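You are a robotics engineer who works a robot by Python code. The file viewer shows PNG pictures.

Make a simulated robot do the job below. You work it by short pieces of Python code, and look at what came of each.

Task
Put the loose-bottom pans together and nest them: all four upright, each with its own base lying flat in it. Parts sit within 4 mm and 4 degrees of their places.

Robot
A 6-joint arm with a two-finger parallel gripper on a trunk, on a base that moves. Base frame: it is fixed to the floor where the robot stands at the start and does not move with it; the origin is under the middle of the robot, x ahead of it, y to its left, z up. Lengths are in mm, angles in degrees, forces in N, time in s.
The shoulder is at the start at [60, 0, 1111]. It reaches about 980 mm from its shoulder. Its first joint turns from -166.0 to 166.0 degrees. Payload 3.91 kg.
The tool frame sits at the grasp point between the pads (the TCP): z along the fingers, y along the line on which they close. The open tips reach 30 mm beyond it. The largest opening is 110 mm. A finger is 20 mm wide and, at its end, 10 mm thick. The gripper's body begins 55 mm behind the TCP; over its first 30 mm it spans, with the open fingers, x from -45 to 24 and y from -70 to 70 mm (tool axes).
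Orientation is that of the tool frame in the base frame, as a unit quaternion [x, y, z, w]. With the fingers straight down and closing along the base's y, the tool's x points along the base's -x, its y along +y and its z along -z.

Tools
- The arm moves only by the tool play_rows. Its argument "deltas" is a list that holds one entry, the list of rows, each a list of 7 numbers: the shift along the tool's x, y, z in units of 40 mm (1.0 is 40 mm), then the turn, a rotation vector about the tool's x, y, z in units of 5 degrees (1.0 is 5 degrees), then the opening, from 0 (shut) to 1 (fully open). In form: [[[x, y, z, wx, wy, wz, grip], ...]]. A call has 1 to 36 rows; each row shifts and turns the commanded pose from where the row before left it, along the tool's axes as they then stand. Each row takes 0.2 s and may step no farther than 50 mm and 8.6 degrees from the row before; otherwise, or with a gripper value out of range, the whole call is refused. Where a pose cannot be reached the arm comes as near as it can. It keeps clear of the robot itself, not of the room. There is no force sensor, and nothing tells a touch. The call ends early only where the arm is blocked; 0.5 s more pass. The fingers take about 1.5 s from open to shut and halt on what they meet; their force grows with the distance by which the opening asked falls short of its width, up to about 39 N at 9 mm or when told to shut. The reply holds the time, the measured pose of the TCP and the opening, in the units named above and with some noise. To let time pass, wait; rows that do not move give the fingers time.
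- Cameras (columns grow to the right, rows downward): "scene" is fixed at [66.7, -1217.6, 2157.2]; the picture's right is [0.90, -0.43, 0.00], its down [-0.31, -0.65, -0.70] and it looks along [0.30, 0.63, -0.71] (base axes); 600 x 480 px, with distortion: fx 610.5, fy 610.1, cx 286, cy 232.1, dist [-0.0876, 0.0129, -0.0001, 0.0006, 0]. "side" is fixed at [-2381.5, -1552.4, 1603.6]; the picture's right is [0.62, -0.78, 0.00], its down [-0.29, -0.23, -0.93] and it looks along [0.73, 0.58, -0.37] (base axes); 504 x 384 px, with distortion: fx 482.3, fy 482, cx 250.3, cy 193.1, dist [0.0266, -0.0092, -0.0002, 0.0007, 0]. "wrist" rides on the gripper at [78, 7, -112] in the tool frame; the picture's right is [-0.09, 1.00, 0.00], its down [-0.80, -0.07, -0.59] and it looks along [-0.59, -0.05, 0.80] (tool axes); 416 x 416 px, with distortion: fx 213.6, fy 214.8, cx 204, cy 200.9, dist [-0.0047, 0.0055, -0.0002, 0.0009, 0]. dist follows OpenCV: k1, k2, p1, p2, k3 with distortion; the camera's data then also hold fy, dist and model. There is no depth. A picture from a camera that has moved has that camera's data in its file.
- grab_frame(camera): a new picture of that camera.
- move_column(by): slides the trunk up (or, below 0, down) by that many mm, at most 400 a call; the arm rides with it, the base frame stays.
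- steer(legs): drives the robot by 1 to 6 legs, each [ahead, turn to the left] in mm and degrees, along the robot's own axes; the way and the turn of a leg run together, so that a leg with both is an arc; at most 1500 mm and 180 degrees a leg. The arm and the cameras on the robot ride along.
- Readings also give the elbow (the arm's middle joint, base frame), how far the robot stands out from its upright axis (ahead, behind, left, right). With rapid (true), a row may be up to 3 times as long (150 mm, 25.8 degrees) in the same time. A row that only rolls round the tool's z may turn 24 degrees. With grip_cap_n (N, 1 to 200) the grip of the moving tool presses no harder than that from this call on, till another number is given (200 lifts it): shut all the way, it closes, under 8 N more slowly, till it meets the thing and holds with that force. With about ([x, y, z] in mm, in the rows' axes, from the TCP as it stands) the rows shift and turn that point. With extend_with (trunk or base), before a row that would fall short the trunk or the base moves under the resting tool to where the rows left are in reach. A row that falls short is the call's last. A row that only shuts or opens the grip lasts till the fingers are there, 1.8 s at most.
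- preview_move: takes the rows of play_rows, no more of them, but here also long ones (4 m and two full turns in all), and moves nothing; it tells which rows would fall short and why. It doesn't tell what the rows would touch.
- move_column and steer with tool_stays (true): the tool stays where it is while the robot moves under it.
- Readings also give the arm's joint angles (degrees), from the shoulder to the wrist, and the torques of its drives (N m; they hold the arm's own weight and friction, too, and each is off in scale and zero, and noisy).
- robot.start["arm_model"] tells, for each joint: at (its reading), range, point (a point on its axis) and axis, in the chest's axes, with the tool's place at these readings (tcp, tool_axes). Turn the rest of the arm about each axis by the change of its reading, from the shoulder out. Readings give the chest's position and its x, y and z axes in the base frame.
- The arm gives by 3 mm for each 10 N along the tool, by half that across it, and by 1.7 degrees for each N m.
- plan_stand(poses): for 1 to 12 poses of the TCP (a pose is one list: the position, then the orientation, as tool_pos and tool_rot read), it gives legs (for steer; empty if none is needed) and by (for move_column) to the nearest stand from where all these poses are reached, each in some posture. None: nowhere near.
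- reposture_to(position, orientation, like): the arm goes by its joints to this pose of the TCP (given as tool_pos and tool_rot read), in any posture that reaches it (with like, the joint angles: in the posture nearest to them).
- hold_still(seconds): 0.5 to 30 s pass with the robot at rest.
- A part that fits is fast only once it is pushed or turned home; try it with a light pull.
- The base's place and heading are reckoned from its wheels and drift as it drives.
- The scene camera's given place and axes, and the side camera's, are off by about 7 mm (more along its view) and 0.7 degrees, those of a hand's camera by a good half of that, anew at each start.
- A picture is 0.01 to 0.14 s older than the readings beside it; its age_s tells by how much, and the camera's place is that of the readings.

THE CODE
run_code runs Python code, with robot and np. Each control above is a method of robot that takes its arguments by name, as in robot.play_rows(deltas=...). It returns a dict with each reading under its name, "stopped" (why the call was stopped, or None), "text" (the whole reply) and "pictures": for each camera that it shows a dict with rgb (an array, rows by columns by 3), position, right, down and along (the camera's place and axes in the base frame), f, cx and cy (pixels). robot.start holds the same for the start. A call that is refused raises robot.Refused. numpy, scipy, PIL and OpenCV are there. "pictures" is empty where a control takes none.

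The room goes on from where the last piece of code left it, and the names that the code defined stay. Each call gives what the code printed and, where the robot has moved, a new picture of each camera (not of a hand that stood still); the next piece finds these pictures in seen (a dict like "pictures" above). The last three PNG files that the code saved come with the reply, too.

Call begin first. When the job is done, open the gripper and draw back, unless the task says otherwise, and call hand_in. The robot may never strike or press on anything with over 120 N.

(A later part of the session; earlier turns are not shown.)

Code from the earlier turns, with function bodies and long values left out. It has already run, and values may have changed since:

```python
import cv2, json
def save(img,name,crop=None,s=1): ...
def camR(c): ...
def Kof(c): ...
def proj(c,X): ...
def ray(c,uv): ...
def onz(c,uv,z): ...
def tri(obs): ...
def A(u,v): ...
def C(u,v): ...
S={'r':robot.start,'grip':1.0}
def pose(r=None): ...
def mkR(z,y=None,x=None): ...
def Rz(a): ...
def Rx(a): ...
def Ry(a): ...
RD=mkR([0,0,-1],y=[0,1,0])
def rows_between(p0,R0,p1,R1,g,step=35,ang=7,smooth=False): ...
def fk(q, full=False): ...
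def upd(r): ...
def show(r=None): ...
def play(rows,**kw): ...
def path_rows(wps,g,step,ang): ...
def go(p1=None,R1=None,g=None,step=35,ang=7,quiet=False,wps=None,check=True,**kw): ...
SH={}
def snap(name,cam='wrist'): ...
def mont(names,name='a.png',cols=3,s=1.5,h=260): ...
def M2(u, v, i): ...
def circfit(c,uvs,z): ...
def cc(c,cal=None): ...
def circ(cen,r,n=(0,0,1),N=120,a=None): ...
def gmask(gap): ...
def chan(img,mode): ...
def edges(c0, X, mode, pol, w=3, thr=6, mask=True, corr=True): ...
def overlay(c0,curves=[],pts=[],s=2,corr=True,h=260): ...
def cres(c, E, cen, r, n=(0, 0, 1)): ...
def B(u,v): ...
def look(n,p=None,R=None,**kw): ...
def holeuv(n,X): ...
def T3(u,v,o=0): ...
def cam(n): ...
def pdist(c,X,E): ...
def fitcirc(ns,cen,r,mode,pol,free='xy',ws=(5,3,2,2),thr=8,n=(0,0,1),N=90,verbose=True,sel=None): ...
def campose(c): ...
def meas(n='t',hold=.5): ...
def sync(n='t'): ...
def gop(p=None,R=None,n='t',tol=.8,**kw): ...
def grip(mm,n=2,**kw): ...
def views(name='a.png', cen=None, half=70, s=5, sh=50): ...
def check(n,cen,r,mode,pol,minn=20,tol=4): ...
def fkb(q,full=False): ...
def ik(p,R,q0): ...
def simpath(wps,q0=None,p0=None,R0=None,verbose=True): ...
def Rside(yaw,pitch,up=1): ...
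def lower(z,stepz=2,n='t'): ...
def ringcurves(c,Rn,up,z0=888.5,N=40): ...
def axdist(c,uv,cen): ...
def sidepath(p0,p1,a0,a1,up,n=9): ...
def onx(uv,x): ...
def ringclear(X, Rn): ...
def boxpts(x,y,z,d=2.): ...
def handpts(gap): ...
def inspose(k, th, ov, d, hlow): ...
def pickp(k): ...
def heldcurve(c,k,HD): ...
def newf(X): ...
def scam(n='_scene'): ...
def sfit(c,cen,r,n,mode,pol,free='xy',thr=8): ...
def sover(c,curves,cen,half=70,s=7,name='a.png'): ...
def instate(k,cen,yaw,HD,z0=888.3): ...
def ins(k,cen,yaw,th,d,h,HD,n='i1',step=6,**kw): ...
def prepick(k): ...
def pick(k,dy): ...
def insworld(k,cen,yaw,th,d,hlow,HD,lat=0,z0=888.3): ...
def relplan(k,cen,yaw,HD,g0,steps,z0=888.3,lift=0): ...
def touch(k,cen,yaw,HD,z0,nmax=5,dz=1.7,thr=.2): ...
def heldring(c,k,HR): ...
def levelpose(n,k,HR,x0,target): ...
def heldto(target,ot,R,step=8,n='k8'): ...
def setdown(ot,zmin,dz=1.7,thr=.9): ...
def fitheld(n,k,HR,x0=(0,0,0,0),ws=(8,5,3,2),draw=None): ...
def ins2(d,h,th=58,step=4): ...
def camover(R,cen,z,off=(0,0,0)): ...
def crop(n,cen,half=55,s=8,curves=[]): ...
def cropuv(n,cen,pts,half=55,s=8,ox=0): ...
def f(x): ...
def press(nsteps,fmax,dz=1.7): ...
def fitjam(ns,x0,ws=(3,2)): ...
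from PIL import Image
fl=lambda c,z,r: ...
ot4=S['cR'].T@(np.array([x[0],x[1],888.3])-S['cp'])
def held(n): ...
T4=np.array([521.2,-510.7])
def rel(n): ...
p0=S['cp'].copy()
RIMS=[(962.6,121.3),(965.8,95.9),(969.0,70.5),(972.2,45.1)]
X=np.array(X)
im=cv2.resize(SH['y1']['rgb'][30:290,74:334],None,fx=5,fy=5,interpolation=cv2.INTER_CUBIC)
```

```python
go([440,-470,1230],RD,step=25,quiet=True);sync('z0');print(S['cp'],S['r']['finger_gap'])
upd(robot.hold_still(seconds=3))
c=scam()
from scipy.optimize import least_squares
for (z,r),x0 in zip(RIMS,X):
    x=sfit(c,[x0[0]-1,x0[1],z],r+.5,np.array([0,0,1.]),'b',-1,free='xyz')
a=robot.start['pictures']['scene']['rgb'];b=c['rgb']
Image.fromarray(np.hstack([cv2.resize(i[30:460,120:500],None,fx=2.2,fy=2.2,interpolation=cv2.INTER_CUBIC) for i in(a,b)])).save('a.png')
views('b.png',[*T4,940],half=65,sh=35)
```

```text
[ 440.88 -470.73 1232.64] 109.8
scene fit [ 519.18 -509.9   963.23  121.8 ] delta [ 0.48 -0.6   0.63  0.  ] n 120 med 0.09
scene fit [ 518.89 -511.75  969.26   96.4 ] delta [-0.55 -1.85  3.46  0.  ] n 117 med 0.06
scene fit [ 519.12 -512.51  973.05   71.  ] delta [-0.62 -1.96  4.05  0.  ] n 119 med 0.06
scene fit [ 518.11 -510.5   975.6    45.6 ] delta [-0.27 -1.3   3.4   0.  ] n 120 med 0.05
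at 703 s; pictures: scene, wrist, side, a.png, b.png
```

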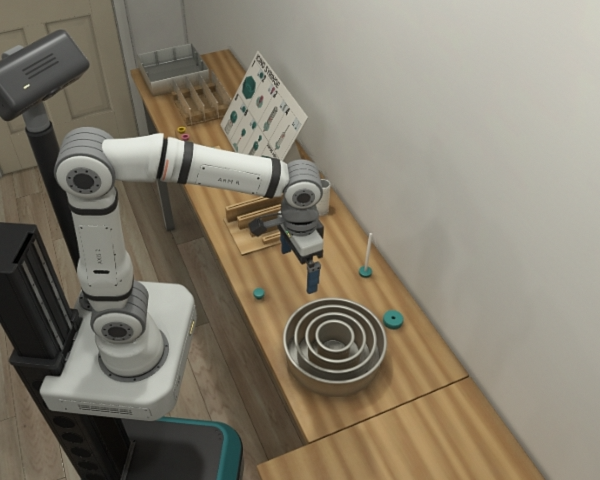

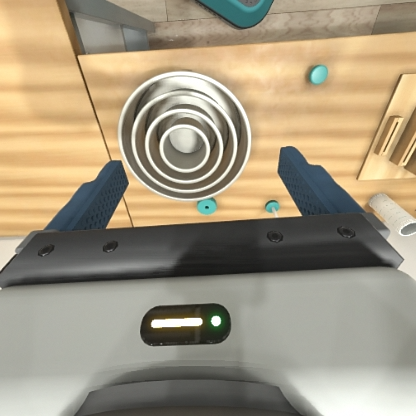

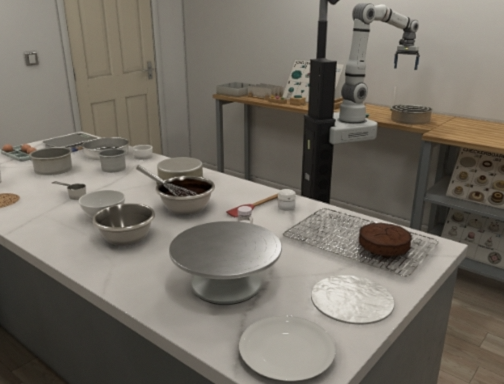

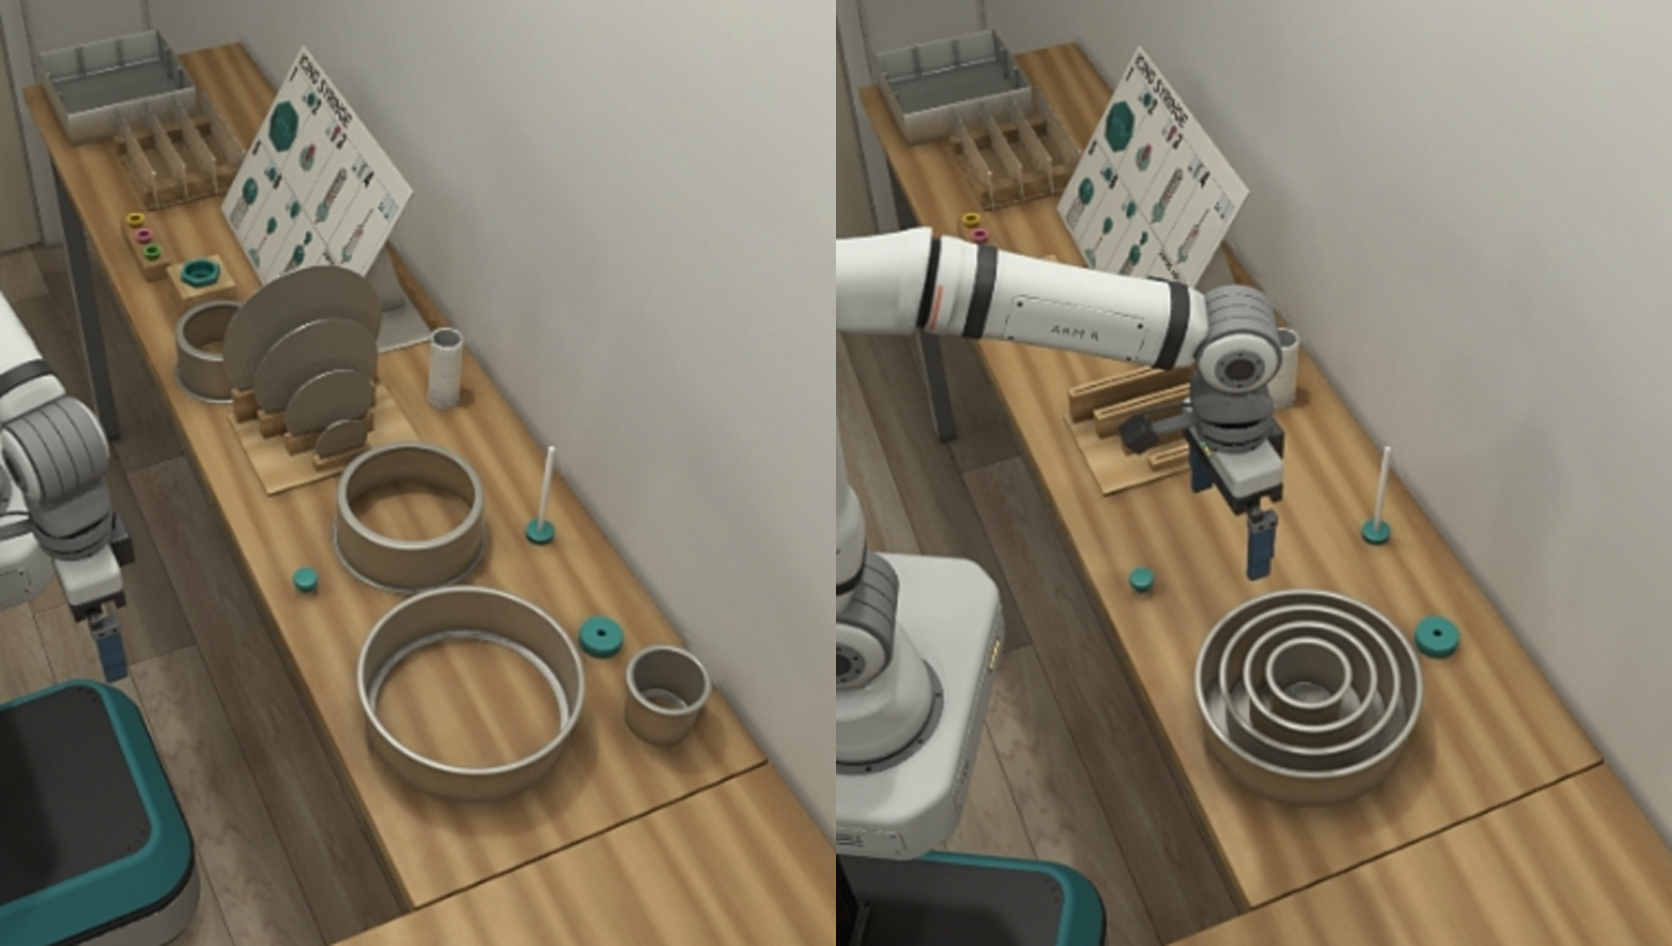

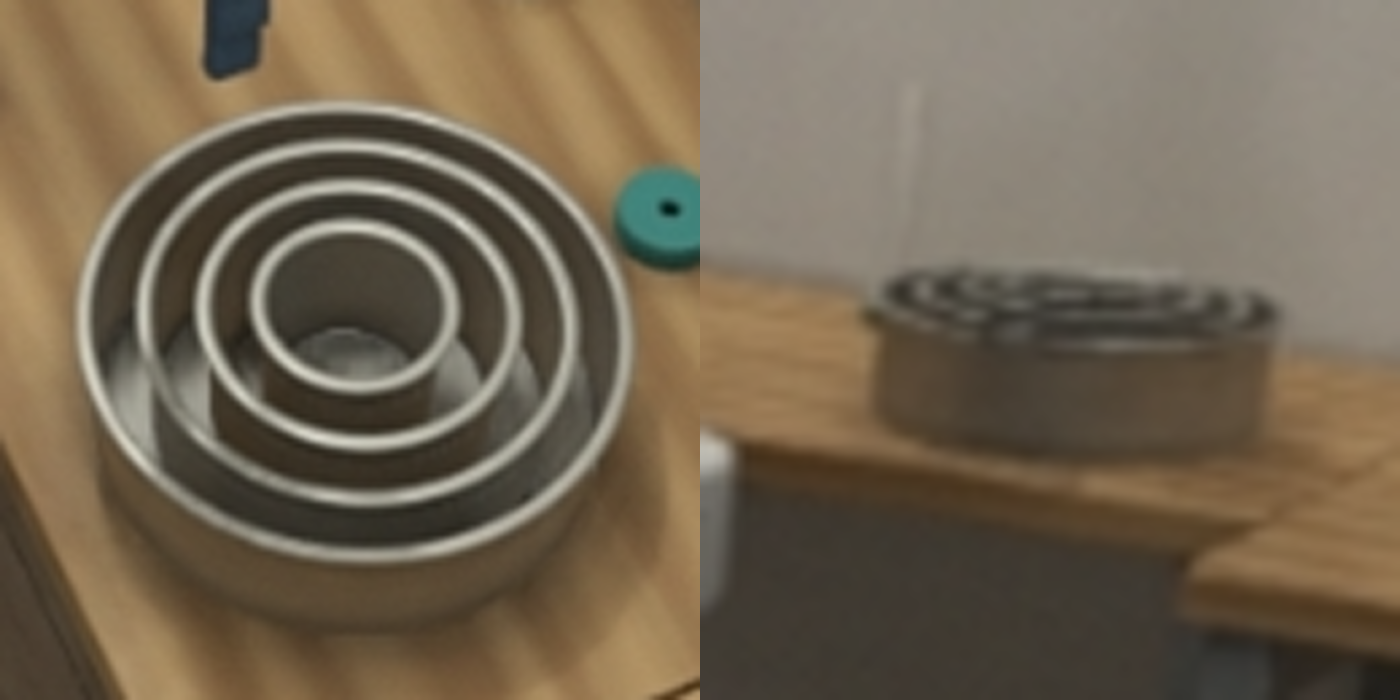

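Request:
hand_in()

```text
Handed in.
```

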